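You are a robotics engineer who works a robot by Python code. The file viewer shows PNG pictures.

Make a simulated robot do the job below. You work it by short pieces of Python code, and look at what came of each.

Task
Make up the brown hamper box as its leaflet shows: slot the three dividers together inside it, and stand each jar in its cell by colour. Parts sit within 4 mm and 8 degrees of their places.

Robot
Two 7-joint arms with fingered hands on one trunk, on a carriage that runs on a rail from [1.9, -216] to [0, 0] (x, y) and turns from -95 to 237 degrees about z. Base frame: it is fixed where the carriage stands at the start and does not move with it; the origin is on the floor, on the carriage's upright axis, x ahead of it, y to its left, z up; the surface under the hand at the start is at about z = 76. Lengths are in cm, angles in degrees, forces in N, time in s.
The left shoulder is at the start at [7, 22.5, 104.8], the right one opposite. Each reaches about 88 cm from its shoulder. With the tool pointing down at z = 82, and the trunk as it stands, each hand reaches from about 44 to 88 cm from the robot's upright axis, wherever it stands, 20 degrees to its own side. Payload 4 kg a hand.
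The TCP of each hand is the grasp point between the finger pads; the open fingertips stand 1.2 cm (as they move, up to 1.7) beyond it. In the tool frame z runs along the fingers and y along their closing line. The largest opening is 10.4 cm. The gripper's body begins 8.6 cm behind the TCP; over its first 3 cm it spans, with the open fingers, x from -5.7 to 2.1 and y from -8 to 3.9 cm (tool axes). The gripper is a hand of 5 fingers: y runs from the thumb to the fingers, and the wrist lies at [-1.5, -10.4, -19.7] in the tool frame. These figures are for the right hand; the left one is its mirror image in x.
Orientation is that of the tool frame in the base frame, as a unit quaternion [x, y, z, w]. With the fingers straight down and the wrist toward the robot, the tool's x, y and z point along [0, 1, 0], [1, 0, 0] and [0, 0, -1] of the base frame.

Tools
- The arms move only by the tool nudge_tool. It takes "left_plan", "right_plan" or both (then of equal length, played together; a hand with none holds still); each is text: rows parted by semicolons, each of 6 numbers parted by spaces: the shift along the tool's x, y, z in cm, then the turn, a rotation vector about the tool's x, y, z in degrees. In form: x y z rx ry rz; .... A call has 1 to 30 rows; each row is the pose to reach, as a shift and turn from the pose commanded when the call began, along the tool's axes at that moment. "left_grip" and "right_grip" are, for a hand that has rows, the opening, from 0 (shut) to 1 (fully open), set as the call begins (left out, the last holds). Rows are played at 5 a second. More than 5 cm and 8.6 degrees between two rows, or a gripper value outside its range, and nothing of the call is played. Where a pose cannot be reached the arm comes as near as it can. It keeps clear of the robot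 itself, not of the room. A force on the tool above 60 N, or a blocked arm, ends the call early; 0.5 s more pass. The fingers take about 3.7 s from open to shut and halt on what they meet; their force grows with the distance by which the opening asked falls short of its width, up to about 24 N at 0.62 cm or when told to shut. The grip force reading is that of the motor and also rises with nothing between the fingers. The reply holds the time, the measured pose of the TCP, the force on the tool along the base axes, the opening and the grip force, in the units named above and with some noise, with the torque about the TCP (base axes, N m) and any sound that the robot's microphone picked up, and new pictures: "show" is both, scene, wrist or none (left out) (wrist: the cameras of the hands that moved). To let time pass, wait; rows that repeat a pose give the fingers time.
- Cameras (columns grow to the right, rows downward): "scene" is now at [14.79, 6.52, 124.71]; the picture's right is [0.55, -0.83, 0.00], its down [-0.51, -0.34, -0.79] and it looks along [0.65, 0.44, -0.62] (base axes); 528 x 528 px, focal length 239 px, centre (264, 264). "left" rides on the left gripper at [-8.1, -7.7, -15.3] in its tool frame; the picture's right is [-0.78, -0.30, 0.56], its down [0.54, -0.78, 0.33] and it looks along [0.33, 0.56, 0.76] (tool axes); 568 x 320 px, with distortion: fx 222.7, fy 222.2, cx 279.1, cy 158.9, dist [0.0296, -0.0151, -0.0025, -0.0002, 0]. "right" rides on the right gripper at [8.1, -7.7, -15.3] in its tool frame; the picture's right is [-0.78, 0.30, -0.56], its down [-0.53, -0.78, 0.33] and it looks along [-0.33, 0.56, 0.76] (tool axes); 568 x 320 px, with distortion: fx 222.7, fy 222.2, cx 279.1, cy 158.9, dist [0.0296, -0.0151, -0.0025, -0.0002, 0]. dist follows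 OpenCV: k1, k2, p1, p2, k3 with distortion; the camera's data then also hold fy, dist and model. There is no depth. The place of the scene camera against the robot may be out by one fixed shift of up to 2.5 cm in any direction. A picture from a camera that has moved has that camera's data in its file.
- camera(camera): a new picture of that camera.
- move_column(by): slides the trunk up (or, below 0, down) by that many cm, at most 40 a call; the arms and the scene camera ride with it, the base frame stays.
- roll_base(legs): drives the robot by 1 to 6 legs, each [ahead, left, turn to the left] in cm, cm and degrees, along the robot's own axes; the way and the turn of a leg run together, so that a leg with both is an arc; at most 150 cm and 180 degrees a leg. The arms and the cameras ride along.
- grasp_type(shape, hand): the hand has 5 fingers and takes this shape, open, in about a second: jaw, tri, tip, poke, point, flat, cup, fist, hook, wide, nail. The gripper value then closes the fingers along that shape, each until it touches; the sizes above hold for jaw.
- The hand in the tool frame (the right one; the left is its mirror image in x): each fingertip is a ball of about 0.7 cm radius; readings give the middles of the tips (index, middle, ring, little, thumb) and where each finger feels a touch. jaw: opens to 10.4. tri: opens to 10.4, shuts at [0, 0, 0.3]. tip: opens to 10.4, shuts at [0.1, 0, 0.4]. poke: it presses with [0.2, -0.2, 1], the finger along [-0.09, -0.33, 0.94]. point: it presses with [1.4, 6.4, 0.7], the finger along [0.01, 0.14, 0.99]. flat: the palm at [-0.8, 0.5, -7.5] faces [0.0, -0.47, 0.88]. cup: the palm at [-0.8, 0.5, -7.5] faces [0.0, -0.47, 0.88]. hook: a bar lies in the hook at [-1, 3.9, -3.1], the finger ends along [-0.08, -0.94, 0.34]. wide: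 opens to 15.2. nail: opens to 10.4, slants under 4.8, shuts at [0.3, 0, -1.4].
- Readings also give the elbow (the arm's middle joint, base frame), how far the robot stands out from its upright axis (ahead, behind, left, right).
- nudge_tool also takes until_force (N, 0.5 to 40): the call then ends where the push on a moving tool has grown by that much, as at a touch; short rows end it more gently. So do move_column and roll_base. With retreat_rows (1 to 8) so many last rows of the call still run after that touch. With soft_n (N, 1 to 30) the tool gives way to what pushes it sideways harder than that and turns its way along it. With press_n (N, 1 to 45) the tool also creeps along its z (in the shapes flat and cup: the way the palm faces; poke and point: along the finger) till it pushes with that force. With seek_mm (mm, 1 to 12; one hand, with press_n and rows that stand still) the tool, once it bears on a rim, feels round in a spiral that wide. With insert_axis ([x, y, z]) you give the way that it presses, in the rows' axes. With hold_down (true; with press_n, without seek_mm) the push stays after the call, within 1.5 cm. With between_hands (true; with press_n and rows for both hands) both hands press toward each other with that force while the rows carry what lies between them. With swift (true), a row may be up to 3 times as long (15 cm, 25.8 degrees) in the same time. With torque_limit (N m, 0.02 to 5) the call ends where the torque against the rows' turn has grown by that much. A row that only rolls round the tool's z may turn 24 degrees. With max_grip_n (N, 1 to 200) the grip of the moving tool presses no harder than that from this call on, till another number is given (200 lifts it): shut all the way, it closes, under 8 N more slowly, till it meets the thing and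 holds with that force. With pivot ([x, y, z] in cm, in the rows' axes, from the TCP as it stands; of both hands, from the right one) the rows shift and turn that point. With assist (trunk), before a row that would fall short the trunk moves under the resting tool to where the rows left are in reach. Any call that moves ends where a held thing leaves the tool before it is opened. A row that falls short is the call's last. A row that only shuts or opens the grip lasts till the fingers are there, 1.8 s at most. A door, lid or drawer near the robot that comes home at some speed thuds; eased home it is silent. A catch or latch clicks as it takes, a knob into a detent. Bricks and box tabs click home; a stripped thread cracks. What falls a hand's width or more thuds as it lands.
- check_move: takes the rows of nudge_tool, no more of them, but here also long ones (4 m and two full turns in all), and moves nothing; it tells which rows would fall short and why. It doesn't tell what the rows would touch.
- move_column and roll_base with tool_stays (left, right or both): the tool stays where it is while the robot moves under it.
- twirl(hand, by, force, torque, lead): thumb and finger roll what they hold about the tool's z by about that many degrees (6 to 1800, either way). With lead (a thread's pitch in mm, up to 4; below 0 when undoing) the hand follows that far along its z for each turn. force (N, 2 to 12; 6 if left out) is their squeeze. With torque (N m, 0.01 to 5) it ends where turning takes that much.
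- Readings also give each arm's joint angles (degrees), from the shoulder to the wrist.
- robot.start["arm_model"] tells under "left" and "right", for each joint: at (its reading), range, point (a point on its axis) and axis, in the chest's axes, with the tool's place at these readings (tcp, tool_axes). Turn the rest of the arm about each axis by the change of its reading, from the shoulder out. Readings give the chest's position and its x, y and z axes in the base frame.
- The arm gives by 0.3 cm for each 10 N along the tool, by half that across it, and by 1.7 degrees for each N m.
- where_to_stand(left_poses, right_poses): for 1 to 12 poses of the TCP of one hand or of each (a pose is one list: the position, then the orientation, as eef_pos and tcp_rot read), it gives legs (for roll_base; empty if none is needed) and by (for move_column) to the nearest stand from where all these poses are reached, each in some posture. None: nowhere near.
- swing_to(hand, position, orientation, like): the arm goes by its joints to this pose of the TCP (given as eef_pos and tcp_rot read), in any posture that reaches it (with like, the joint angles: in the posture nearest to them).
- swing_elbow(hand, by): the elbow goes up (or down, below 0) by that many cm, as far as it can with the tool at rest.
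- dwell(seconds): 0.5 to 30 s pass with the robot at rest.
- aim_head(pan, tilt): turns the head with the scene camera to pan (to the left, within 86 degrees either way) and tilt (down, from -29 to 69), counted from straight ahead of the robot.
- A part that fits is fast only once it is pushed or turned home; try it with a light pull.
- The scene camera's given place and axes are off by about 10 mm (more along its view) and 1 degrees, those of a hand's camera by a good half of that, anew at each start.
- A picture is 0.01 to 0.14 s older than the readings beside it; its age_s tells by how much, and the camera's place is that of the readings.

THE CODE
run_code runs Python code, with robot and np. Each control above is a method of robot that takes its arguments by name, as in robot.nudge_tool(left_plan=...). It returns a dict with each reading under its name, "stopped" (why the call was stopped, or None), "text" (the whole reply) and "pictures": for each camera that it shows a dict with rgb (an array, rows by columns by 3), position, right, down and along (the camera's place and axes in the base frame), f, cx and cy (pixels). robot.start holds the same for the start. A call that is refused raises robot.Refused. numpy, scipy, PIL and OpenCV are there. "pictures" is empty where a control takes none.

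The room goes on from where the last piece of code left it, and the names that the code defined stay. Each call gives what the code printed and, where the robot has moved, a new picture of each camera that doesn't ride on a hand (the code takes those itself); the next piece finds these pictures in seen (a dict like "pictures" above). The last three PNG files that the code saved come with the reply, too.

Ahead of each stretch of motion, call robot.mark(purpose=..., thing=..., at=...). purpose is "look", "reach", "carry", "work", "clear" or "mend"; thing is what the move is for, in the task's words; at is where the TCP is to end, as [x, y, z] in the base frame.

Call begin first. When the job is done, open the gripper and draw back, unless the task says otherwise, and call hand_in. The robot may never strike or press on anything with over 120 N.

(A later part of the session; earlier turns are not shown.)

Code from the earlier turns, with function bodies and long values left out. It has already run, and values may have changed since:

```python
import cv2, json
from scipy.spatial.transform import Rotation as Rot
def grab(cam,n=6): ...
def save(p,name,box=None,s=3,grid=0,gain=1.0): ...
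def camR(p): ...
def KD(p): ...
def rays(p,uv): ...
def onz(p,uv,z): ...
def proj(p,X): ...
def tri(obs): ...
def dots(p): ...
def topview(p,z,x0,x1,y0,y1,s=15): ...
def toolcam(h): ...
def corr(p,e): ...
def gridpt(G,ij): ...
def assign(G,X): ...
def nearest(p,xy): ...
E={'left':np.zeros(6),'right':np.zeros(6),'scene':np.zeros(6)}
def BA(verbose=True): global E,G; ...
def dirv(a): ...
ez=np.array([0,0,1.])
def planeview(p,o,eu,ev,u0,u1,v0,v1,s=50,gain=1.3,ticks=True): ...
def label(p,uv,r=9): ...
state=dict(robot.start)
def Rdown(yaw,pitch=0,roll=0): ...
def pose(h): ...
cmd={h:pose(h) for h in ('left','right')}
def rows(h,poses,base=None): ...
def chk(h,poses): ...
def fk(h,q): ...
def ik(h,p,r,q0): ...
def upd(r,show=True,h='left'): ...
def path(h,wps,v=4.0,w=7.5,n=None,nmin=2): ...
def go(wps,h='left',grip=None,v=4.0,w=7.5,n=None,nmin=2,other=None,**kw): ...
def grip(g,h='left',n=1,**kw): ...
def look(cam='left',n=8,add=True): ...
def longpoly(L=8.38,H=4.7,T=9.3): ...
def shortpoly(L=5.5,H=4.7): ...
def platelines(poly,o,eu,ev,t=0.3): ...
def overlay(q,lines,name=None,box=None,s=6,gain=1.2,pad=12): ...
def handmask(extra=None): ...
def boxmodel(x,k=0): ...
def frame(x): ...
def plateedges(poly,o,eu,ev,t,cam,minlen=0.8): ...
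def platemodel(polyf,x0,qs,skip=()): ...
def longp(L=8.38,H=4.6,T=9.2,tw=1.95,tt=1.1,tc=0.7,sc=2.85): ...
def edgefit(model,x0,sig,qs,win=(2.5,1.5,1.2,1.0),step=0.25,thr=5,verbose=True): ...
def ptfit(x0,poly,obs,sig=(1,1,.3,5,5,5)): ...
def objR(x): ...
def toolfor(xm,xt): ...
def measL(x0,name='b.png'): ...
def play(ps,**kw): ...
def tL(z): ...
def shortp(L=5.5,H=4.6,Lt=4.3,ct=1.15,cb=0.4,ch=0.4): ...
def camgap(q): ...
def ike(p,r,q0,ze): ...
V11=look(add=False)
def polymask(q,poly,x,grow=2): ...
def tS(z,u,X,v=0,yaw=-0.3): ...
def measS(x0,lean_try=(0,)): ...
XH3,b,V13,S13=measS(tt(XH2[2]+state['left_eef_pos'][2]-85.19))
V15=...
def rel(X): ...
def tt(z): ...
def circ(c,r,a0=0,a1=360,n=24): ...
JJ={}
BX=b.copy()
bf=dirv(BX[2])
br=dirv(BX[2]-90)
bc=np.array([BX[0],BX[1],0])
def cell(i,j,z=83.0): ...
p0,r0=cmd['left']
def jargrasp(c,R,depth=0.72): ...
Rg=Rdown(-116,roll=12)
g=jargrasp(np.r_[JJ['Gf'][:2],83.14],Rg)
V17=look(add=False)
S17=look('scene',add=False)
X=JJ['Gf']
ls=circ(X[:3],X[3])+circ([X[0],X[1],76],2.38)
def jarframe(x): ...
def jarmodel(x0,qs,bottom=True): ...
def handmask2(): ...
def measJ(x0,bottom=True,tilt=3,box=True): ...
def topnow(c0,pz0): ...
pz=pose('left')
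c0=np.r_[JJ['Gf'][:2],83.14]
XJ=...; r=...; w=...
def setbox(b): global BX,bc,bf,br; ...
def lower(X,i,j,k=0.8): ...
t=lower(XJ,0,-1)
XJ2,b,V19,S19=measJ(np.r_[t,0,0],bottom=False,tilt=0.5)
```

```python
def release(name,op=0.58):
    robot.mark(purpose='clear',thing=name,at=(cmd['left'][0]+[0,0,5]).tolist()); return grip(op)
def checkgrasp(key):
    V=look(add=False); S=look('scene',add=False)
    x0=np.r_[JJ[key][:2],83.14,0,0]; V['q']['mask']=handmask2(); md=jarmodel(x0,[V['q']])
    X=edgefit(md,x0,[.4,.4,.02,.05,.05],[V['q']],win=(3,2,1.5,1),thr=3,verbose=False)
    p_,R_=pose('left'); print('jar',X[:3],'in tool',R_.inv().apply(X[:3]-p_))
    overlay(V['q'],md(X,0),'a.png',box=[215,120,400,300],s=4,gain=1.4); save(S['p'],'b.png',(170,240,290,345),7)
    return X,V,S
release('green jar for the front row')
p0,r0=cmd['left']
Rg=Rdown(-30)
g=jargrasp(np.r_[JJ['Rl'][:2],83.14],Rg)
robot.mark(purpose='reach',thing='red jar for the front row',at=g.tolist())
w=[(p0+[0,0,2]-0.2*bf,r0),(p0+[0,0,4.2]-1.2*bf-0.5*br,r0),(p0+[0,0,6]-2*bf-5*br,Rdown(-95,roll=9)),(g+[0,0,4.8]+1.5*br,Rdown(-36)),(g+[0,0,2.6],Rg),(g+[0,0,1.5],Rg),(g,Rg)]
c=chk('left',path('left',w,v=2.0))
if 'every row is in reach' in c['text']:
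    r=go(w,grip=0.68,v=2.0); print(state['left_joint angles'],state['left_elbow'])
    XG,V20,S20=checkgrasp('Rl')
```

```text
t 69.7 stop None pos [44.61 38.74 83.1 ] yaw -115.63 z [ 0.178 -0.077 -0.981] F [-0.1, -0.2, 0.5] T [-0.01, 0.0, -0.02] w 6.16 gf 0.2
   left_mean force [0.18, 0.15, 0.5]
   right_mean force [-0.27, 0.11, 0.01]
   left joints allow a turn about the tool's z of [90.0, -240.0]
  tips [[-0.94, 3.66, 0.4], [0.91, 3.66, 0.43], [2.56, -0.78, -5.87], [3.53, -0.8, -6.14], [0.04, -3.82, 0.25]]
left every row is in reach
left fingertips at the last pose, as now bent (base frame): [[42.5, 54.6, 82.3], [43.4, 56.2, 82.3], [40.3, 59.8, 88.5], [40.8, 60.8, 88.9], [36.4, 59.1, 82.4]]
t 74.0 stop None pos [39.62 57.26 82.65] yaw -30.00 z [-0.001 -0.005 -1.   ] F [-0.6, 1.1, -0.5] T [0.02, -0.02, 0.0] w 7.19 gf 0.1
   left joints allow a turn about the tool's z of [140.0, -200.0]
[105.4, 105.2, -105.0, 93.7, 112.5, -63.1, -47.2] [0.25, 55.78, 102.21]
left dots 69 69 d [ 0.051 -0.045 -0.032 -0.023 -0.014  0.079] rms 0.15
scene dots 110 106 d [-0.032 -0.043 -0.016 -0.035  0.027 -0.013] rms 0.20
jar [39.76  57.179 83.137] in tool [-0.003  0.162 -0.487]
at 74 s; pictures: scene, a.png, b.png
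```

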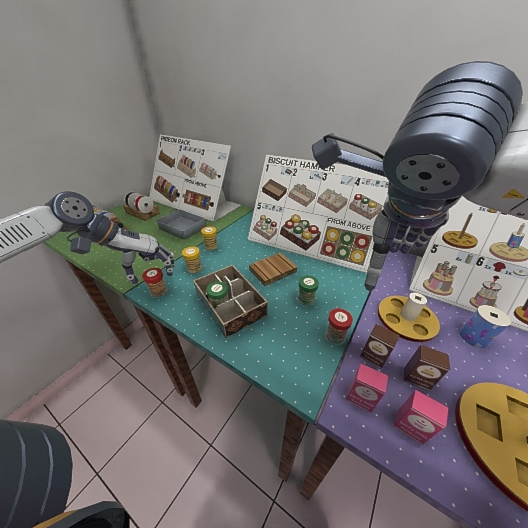

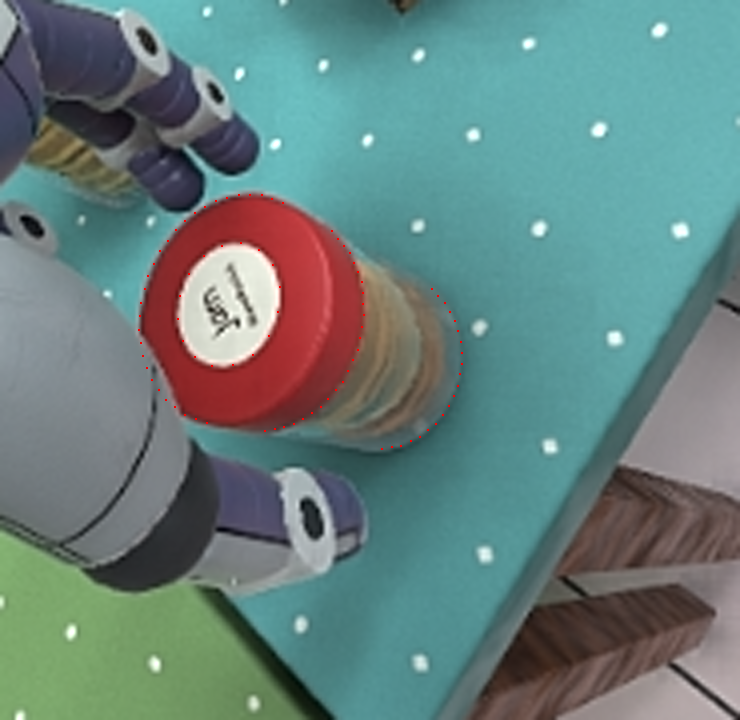

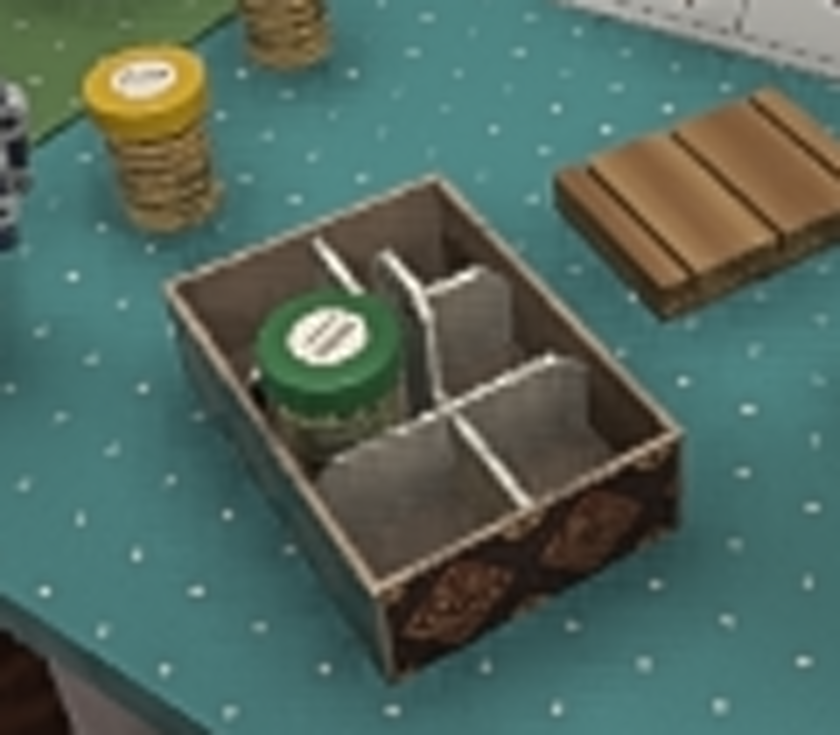

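```python
def take(XG):
    r=grip(0.0,max_grip_n=14)
    ok=sum(t is not None for t in r.get('left_touch',[]))>=3 and state['left_gripper_width']>3.9
    p_,R_=pose('left'); ct=R_.inv().apply(XG[:3]-p_); ct[1]=-0.12
    return ok,ct
ok,ct=take(XG)
if ok:
    Re=Rdown(-22); e=cell(-1,-1,88.8)-0.1*br-Re.apply(ct)
    robot.mark(purpose='carry',thing='red jar for the front row',at=(e-[0,0,5.3]).tolist())
    d=(e-g)*[1,1,0]
    w=[(g+[0,0,2],Rg),(g+[0,0,5]+0.08*d,Rg),(g+[0,0,7]+0.4*d,Rdown(-26)),(e+[0,0,0.8]-0.15*d,Re),(e,Re)]
    r=go(w,v=2.0); p_,R_=pose('left')
    XJ,b,V21,S21=measJ(np.r_[p_+R_.apply(ct),0,0])
```

```text
t 75.9 stop None pos [39.64 57.27 82.65] yaw -30.00 z [-0.001 -0.003 -1.   ] F [-0.1, -0.1, 0.2] T [-0.02, 0.0, -0.02] w 4.14 gf 14.0
   left_mean force [-0.08, -0.06, 0.19]
   left_touch [[-0.7, 2.09, 0.33], [0.72, 2.1, 0.46], None, None, [-0.14, -2.69, 0.33]]
   right_mean force [0.01, -0.02, 0.05]
   left joints allow a turn about the tool's z of [140.0, -200.0]
  tips [[-0.86, 2.56, 0.41], [0.88, 2.58, 0.42], [2.5, -0.7, -6.07], [3.56, -0.8, -6.51], [0.02, -3.15, 0.35]]
t 79.0 stop None pos [47.14 44.35 88.23] yaw -22.02 z [-0.004 -0.001 -1.   ] F [-0.4, 0.7, -1.3] T [-0.01, 0.0, 0.02] w 4.15 gf 13.6
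   left_touch [[-0.7, 2.06, 0.4], [0.71, 2.1, 0.39], None, None, [-0.11, -2.68, 0.24]]
   left joints allow a turn about the tool's z of [170.0, -170.0]
left dots 101 96 d [ 0.016 -0.085  0.13   0.082 -0.025  0.038] rms 0.18
scene dots 122 116 d [-0.038 -0.078 -0.023 -0.068  0.025 -0.03 ] rms 0.20
fit [46.791 44.347 88.83  -0.469  0.568] 
 sd [0.028 0.019 0.039 0.295 0.281] n [73, 94] med px 0.18
box [ 47.447  37.754 -21.919] top rel -5.87 -3.07 z 88.83 | bottom rel -5.81 -3.14 z 81.63
at 79 s; pictures: scene, b.png, c.png
```

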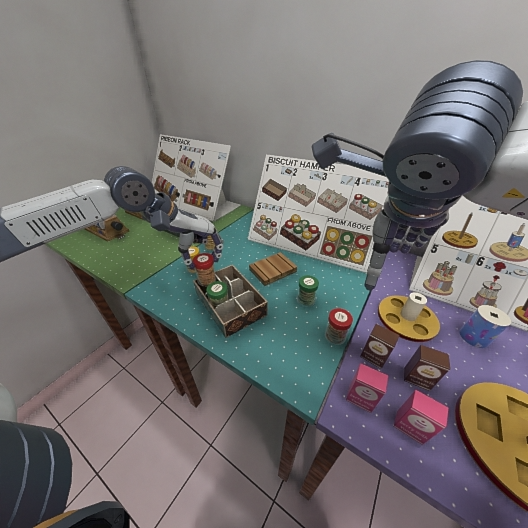

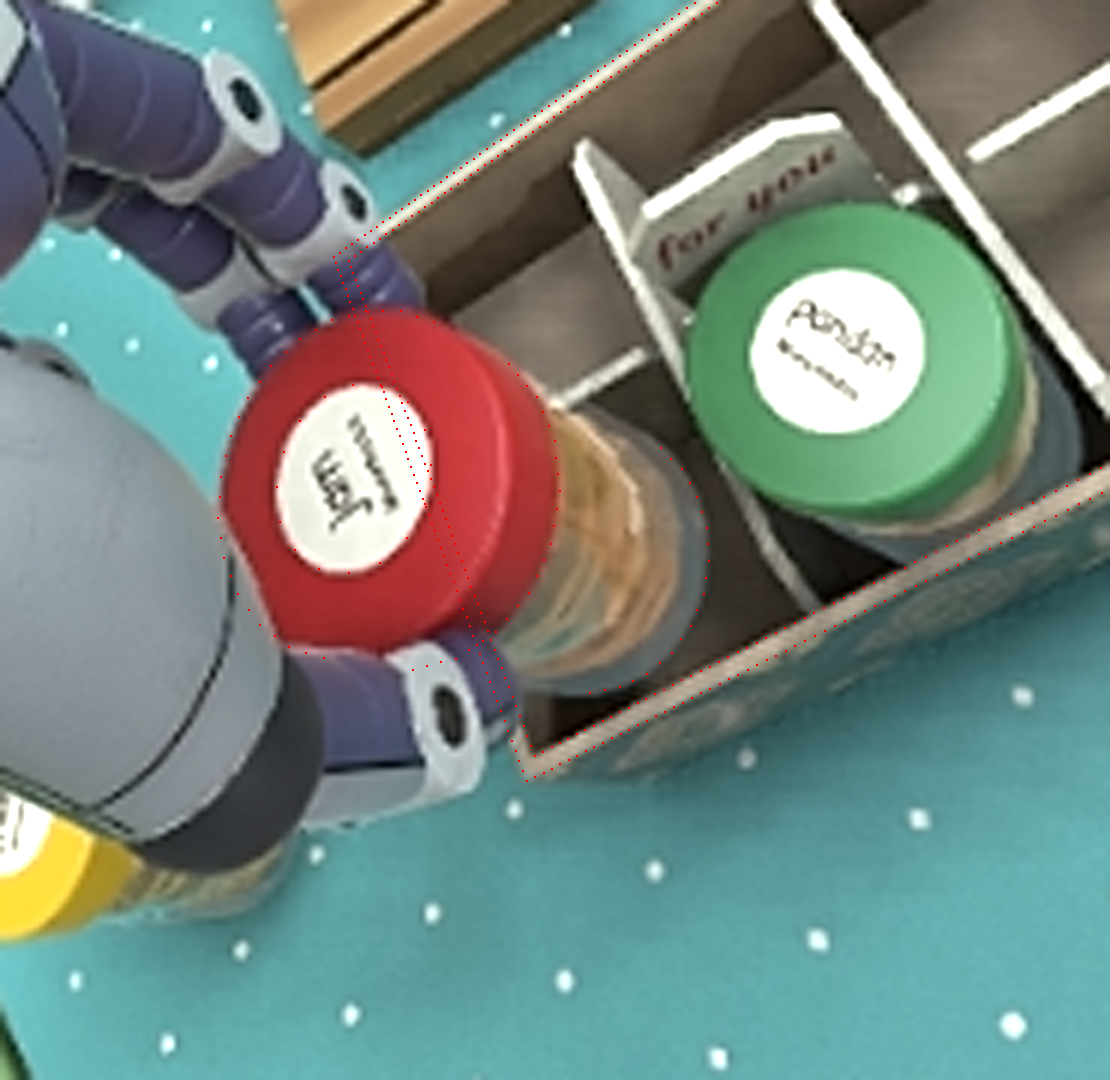

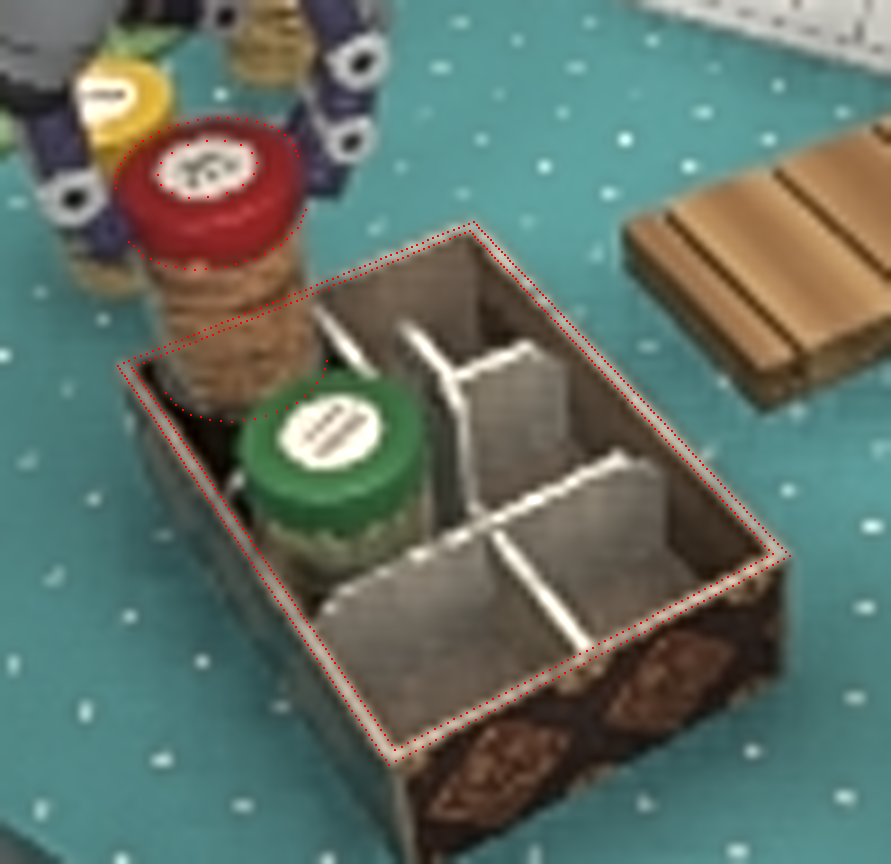

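```python
setbox(b)
t=lower(XJ,-1,-1)
XJ2,b,V22,S22=measJ(np.r_[t,0,0],bottom=False,tilt=0.5)
```

```text
t 82.5 stop None pos [47.11 44.18 83.02] yaw -21.76 z [ 0.013 -0.001 -1.   ] F [-0.4, -0.3, 1.3] T [0.01, 0.02, 0.01] w 4.15 gf 14.0
   left_touch [[-0.77, 2.13, 0.44], [0.7, 2.19, 0.38], None, None, [-0.09, -2.69, 0.28]]
   left joints allow a turn about the tool's z of [170.0, -160.0]
top now [46.751 44.176 83.614]
left dots 77 69 d [ 0.041  0.105 -0.113  0.086 -0.024  0.108] rms 0.22
scene dots 117 114 d [-0.042 -0.097 -0.011 -0.088  0.028 -0.034] rms 0.20
fit [46.778 44.18  83.56  -0.132 -0.027] 
 sd [0.034 0.021 0.049 0.446 0.442] n [51, 72] med px 0.15
box [ 47.443  37.747 -21.898] top rel -5.72 -3.02 z 83.56 | bottom rel -5.70 -3.01 z 76.36
at 83 s; pictures: scene, b.png, c.png
```

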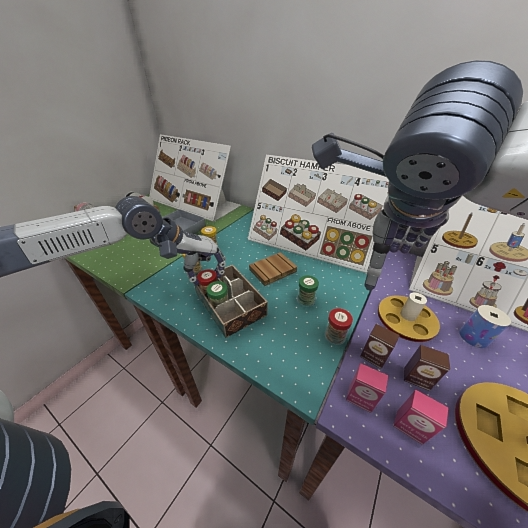

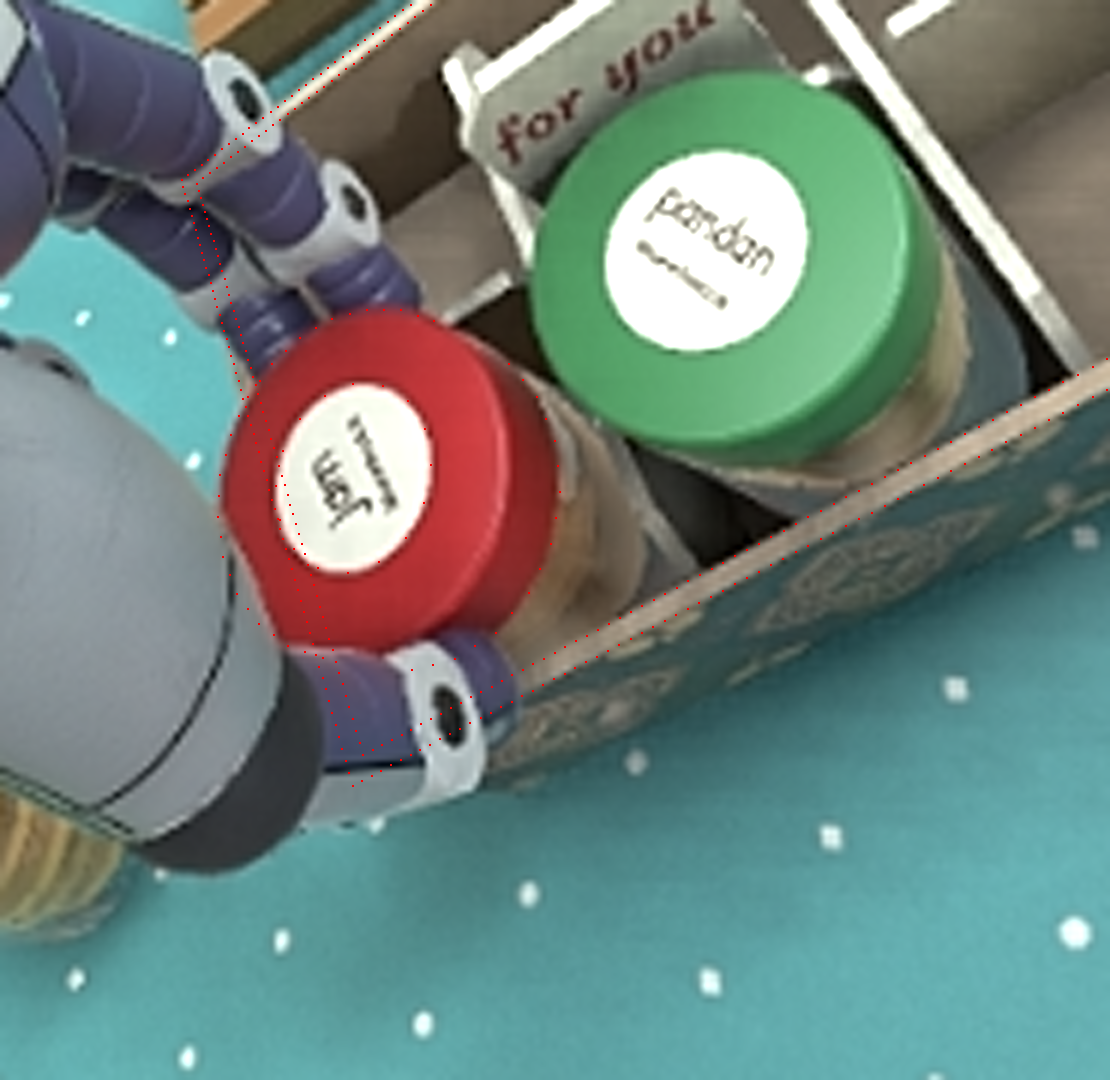

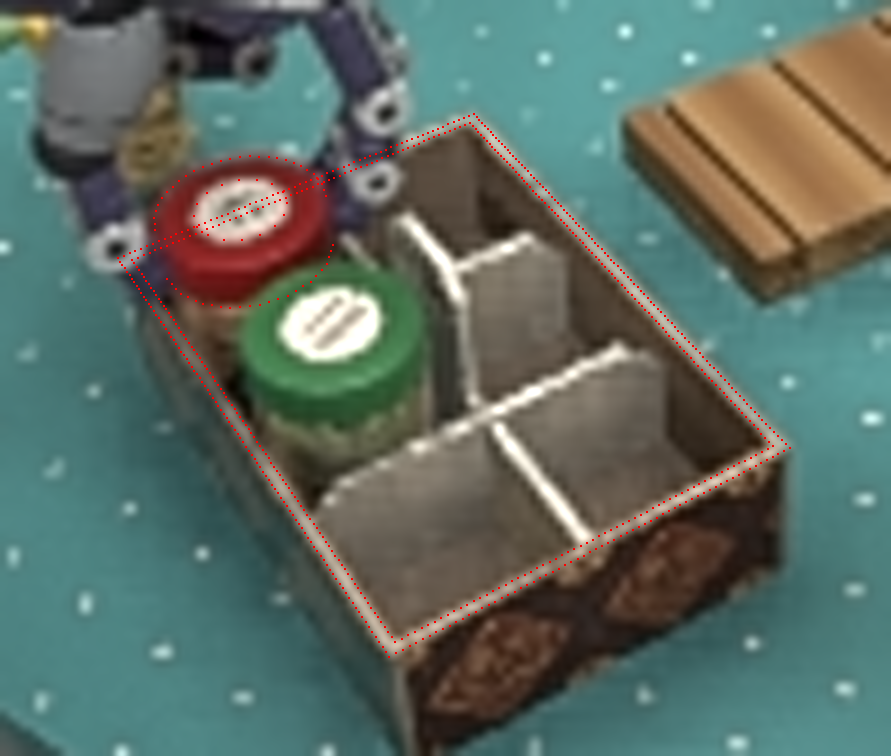

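```python
release('red jar for the front row')
p0,r0=cmd['left']
Rg=Rdown(-22,roll=5)
g=jargrasp(np.r_[JJ['Yn'][:2],83.16],Rg)+0.25*dirv(-22)
robot.mark(purpose='reach',thing='yellow jar for the front row',at=g.tolist())
d=(g-p0)*[1,1,0]
w=[(p0+[0,0,1.8],r0),(p0+[0,0,3.5]+0.12*d,r0),(p0+[0,0,4.4]+0.5*d,Rdown(-22,roll=2.5)),(g+[0,0,3.8]-0.1*d,Rg),(g+[0,0,2.2],Rg),(g+[0,0,1.2],Rg),(g,Rg)]
r=go(w,grip=0.68,v=2.0)
XG,V23,S23=checkgrasp('Yn')
```

```text
t 83.9 stop None pos [47.16 44.15 82.9 ] yaw -21.76 z [ 0.013 -0.001 -1.   ] F [-0.6, -1.0, 0.4] T [0.02, 0.02, -0.05] w 6.03 gf 0.0
   left_mean force [0.19, 0.04, 0.65]
   right_mean force [-0.12, -0.05, 0.02]
   left joints allow a turn about the tool's z of [170.0, -160.0]
  tips [[-0.91, 3.72, 0.48], [0.82, 3.66, 0.43], [2.51, -0.76, -5.74], [3.71, -0.66, -6.27], [-0.01, -3.8, 0.2]]
t 86.8 stop None pos [52.6  56.36 82.71] yaw -21.95 z [ 0.031  0.079 -0.996] F [0.7, -0.1, 0.0] T [0.0, -0.01, -0.01] w 6.99 gf 0.0
   left joints allow a turn about the tool's z of [130.0, -200.0]
left dots 67 61 d [ 0.116  0.037 -0.028 -0.035  0.133  0.049] rms 0.18
scene dots 121 118 d [-0.031 -0.079 -0.005 -0.076  0.022 -0.03 ] rms 0.20
jar [52.416 56.243 83.142] in tool [-0.14  -0.127 -0.445]
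at 87 s; pictures: scene, a.png, b.png
```

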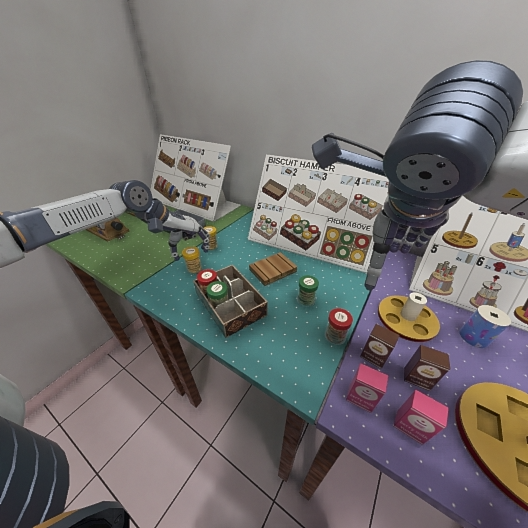

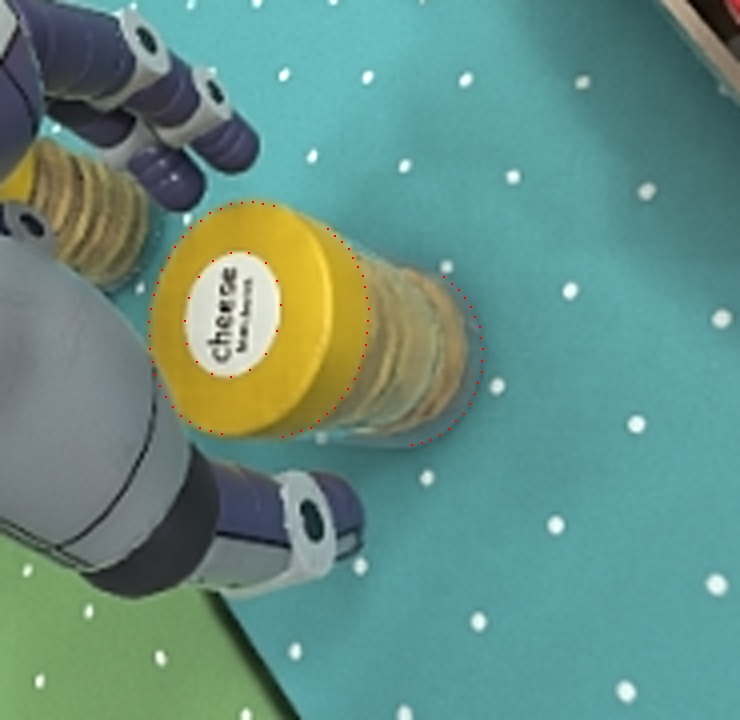

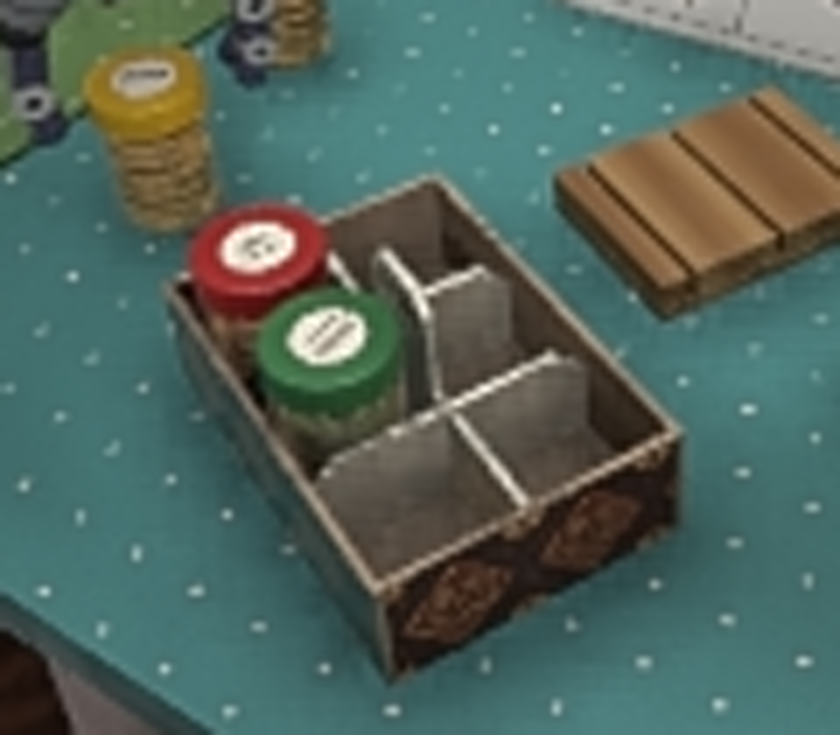

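```python
ok,ct=take(XG); ct[0]=-0.03; ct[1]=-0.25
def bp(u,v,z): return bc+u*br+v*bf+[0,0,z]
if ok:
    Re=Rg; off=-Re.apply(ct); e=cell(1,-1,88.8)+0.1*br+off
    robot.mark(purpose='carry',thing='yellow jar for the front row',at=(e-[0,0,5.3]).tolist())
    w=[(g+[0,0,2],Rg),(g+[0,0,6]+1.2*br,Rg),(bp(-11.5,-3.5,92.6)+off,Rg),(bp(-3,-4,93.2)+off,Rg),(bp(4.2,-3.6,92.5)+off,Rg),(bp(5.85,-3,90.8)+off,Rg),(e,Re)]
    r=go(w,v=2.6); p_,R_=pose('left')
    XJ,b,V24,S24=measJ(np.r_[p_+R_.apply(ct),0,0])
```

```text
t 88.8 stop None pos [52.61 56.34 82.69] yaw -21.86 z [ 0.031  0.079 -0.996] F [0.7, -0.6, 1.3] T [-0.02, -0.03, 0.01] w 4.23 gf 13.9
   left_mean force [0.05, -0.11, -0.06]
   left_touch [[-0.78, 2.28, 0.41], [0.73, 2.32, 0.26], None, None, [0.02, -2.47, 0.29]]
   right_mean force [-0.06, 0.11, -0.09]
   left joints allow a turn about the tool's z of [130.0, -200.0]
  tips [[-0.94, 2.71, 0.37], [0.79, 2.69, 0.26], [2.5, -0.75, -6.1], [3.54, -0.67, -6.65], [0.02, -2.96, 0.27]]
t 92.5 stop None pos [42.75 33.34 88.2 ] yaw -21.86 z [ 0.033  0.08  -0.996] F [0.2, -0.2, -0.7] T [0.0, 0.02, 0.04] w 4.15 gf 13.9
   left_touch [[-0.71, 2.25, 0.44], [0.78, 2.28, 0.42], None, None, [-0.01, -2.47, 0.27]]
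   left joints allow a turn about the tool's z of [200.0, -130.0]
left dots 119 117 d [-0.016  0.031  0.052 -0.036  0.133  0.145] rms 0.16
scene dots 108 107 d [-0.015 -0.047 -0.022 -0.041  0.011 -0.021] rms 0.20
fit [42.73  33.455 88.693 -0.266 -0.018] 
 sd [0.034 0.024 0.046 0.29  0.268] n [70, 90] med px 0.11
box [ 47.449  37.759 -21.931] top rel 5.75 -2.77 z 88.69 | bottom rel 5.79 -2.77 z 81.49
at 92 s; pictures: scene, b.png, c.png
```

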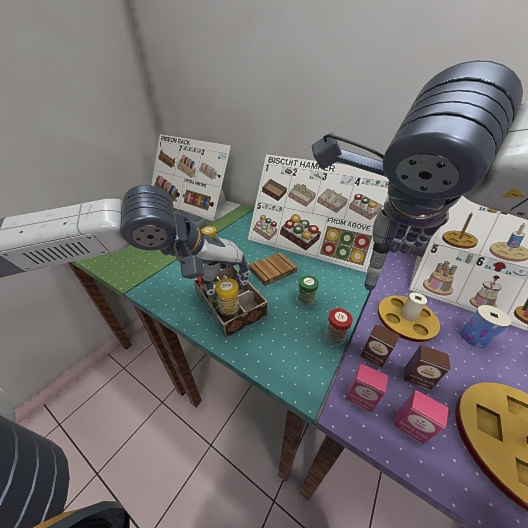

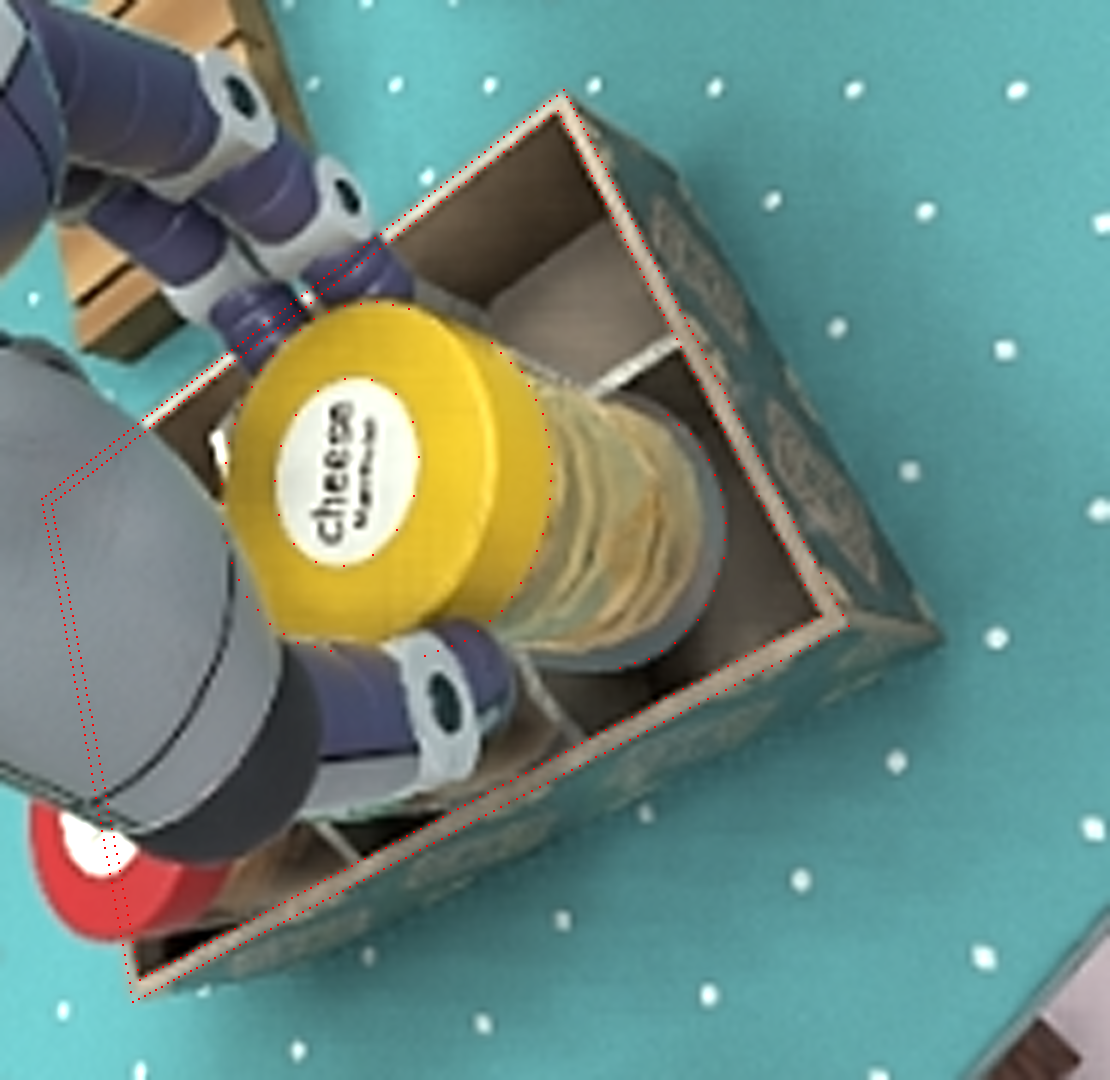

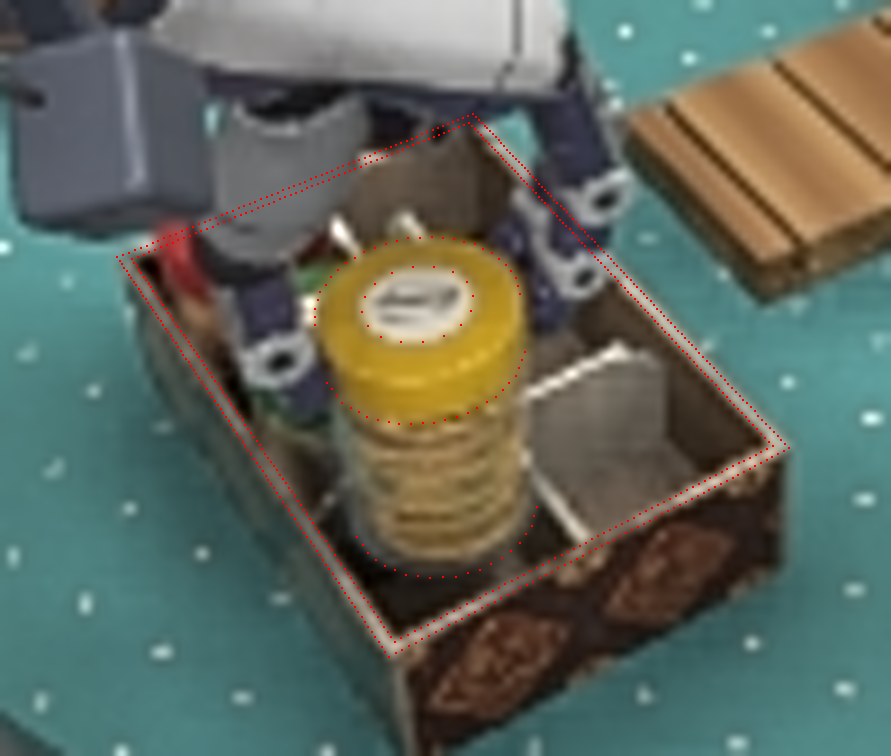

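```python
setbox(b)
t=lower(XJ,1,-1)
XJ2,b,V25,S25=measJ(np.r_[t,0,0],bottom=False,tilt=0.5)
```

```text
t 96.0 stop None pos [42.71 33.55 83.12] yaw -21.86 z [ 0.034  0.081 -0.996] F [-0.4, -0.7, 0.8] T [0.02, 0.01, 0.0] w 4.14 gf 13.8
   left_touch [[-0.7, 2.22, 0.34], [0.79, 2.23, 0.39], None, None, [-0.07, -2.46, 0.32]]
   left joints allow a turn about the tool's z of [210.0, -130.0]
top now [42.689 33.665 83.613]
left dots 98 97 d [-0.036 -0.009 -0.025  0.095  0.022  0.002] rms 0.18
scene dots 109 107 d [-0.041 -0.066 -0.007 -0.064  0.025 -0.034] rms 0.19
fit [42.627 33.544 83.572 -0.104  0.047] 
 sd [0.04  0.026 0.055 0.442 0.439] n [50, 81] med px 0.10
box [ 47.44   37.764 -21.929] top rel 5.71 -2.89 z 83.57 | bottom rel 5.72 -2.89 z 76.37
at 96 s; pictures: scene, b.png, c.png
```

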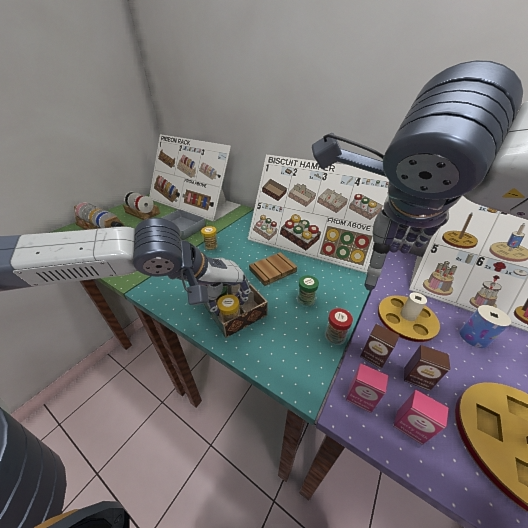

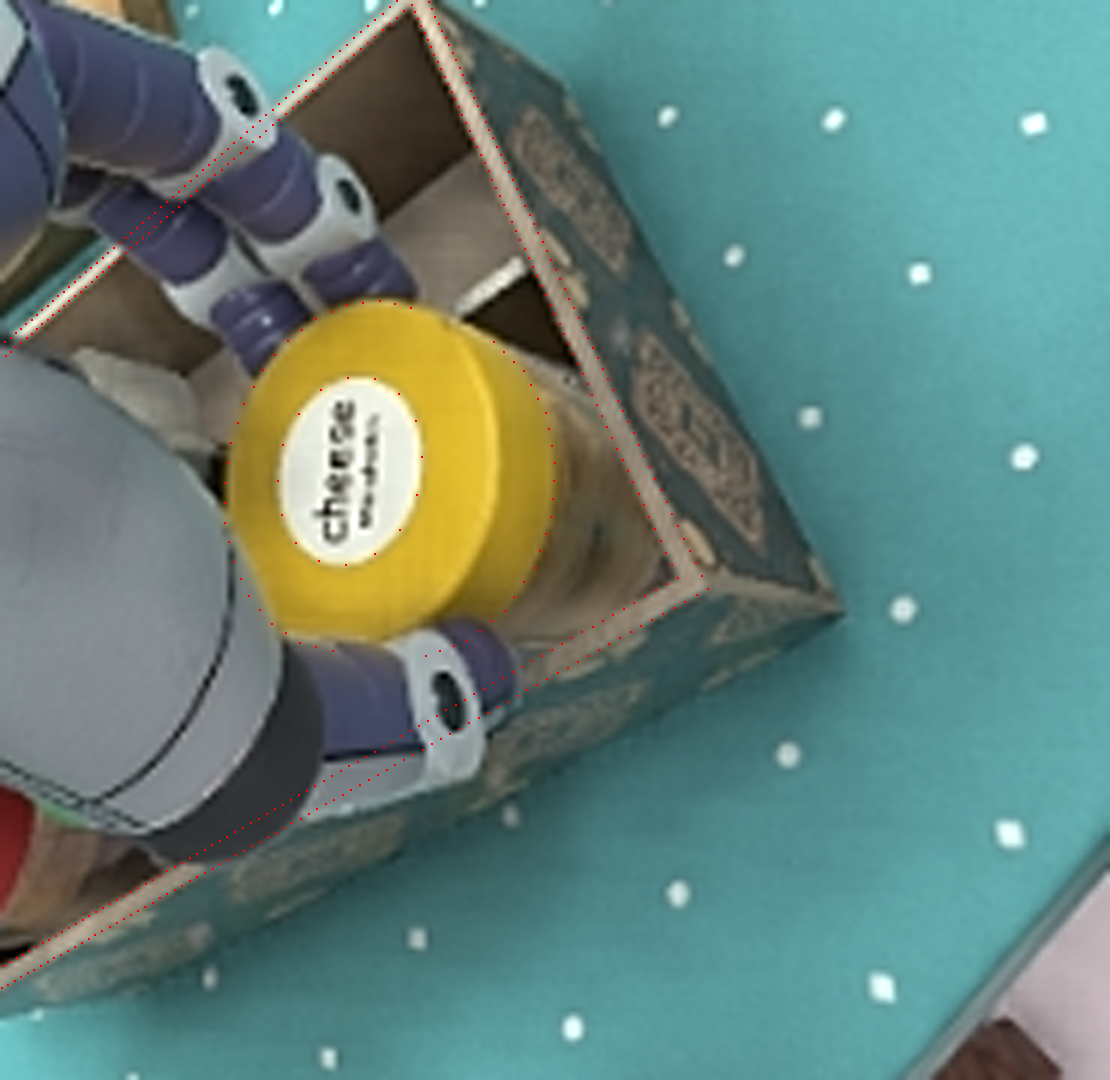

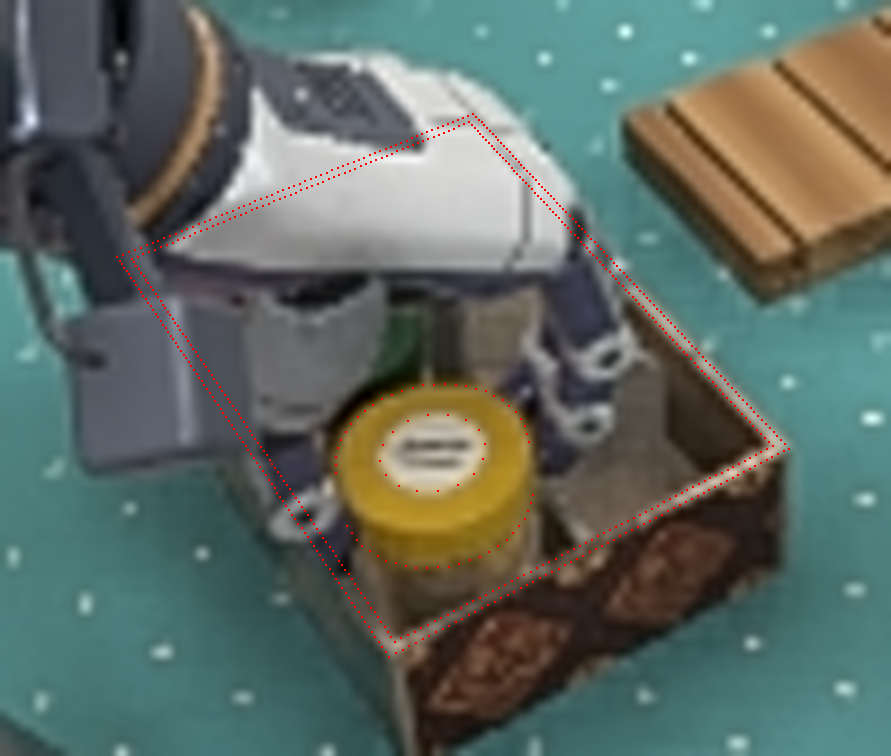

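```python
print(state['left_joint angles'],state['left_elbow'])
q0=np.array(state['left_joint angles'])
for y,ro in ((-100,0),(-100,6),(-95,6),(-95,10)):
    for ze in (100,104,108):
        qq=np.array([95,60,-100,80,130,-90,-85.]); qq,e=ike(cell(0,1,88.4),Rdown(y,roll=ro),qq,ze); print(y,ro,ze,np.round(qq),round(e,2),round(camgap(qq),1))
chk('right',[((48,-8,110),cmd['right'][1])])
print(tri([(V11['q'],(117,33)),(corr(corr(V13['p'],V13['d']),E['left']),(64.5,12.5)),(V15['q'],(89.5,42))]))
```

```text
[85.3, 92.6, -89.5, 133.3, 68.4, -53.8, 24.0] [7.69, 56.19, 104.73]
-100 0 100 [  70.   64.  -55.   82.  116. -100.  -77.] 0.0 3.4
-100 0 104 [ 86.  67. -79.  82. 124. -93. -81.] 0.0 4.3
-100 0 108 [ 105.   67. -104.   82.  133.  -87.  -86.] 0.0 5.3
-100 6 100 [ 67.  67. -52.  87. 116. -95. -80.] 0.0 4.2
-100 6 104 [ 86.  70. -78.  87. 124. -88. -84.] 0.0 5.2
-100 6 108 [ 107.   70. -106.   87.  132.  -82.  -89.] 0.0 6.2
-95 6 100 [ 65.  69. -51.  89. 116. -91. -76.] 0.0 4.9
-95 6 104 [ 85.  72. -78.  89. 123. -85. -80.] 0.0 5.8
-95 6 108 [ 108.   71. -108.   89.  132.  -78.  -85.] 0.0 6.6
-95 10 100 [ 63.  71. -49.  92. 116. -88. -78.] 0.0 5.4
-95 10 104 [ 85.  74. -77.  92. 123. -81. -82.] 0.0 6.4
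-95 10 108 [ 111.   74. -110.   92.  131.  -75.  -86.] 0.0 7.2
right every row is in reach
right fingertips at the last pose, as now bent (base frame): [[53.8, -7.4, 109.8], [53.9, -9.1, 109.7], [53.9, -10.8, 110.1], [53.7, -12.3, 112.0], [42.1, -8.0, 109.9]]
(array([ 49.635, -23.025,  96.444]), [[1.8, 0.7], [0.2, 1.2], [-2.2, -2.0]])
at 96 s; pictures: scene
```

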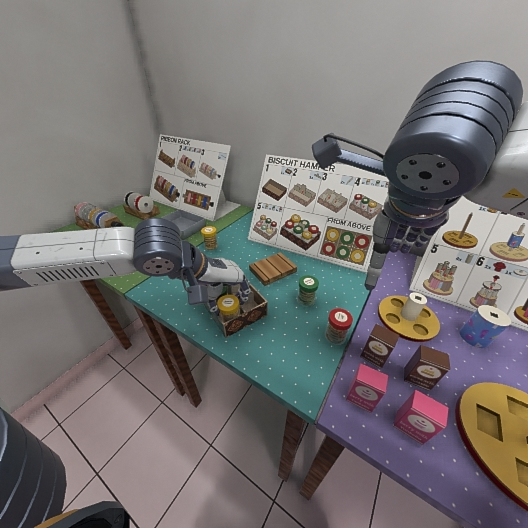

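```python
release('yellow jar for the front row')
p0,r0=cmd['left']
Rg=Rdown(-60,roll=8)
g=jargrasp(np.r_[JJ['Gb'][:2],83.16],Rg)+0.15*dirv(-60)
robot.mark(purpose='reach',thing='green jar for the back row',at=g.tolist())
d=(g-p0)*[1,1,0]
w=[(p0+[0,0,1.8],r0),(p0+[0,0,3.6]+0.06*d,r0),(p0+[0,0,5.5]+0.45*d,Rdown(-38,roll=6.5)),(g+[0,0,4]-0.06*d,Rdown(-58,roll=8)),(g+[0,0,2.2],Rg),(g+[0,0,1.2],Rg),(g,Rg)]
r=go(w,grip=0.68,v=2.3,other=[((49,-8,108),cmd['right'][1])]); print(state['left_elbow'],state['right_eef_pos'])
XG,V26,S26=checkgrasp('Gb')
```

```text
t 97.3 stop None pos [42.75 33.53 82.87] yaw -21.86 z [ 0.033  0.08  -0.996] F [-0.5, -0.5, 0.4] T [0.02, 0.0, 0.0] w 6.07 gf 0.0
   left_mean force [0.08, -0.09, 0.71]
   right_mean force [-0.1, -0.14, -0.12]
   left joints allow a turn about the tool's z of [210.0, -130.0]
  tips [[-0.88, 3.72, 0.39], [0.88, 3.68, 0.45], [2.49, -0.67, -5.8], [3.56, -0.78, -6.21], [0.02, -3.75, 0.32]]
t 100.8 stop None pos [59.63 21.5  82.76] yaw -59.78 z [ 0.123  0.072 -0.99 ] F [-1.1, -0.4, 0.3] T [0.03, -0.02, 0.0] w 7.01 gf 0.0
   left joints allow a turn about the tool's z of [150.0, -180.0]
   right joints allow a turn about the tool's z of [120.0, -60.0]
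  cmd reset; wanted [59.563 21.152 82.767]
[27.7, 49.22, 102.34] [49.08, -7.86, 108.01]
left dots 53 51 d [-0.025 -0.082 -0.043  0.083  0.045  0.076] rms 0.21
scene dots 113 111 d [ 0.005 -0.069 -0.016 -0.068 -0.    -0.003] rms 0.21
jar [59.576 21.289 83.138] in tool [-0.097  0.155 -0.396]
at 101 s; pictures: scene, a.png, b.png
```

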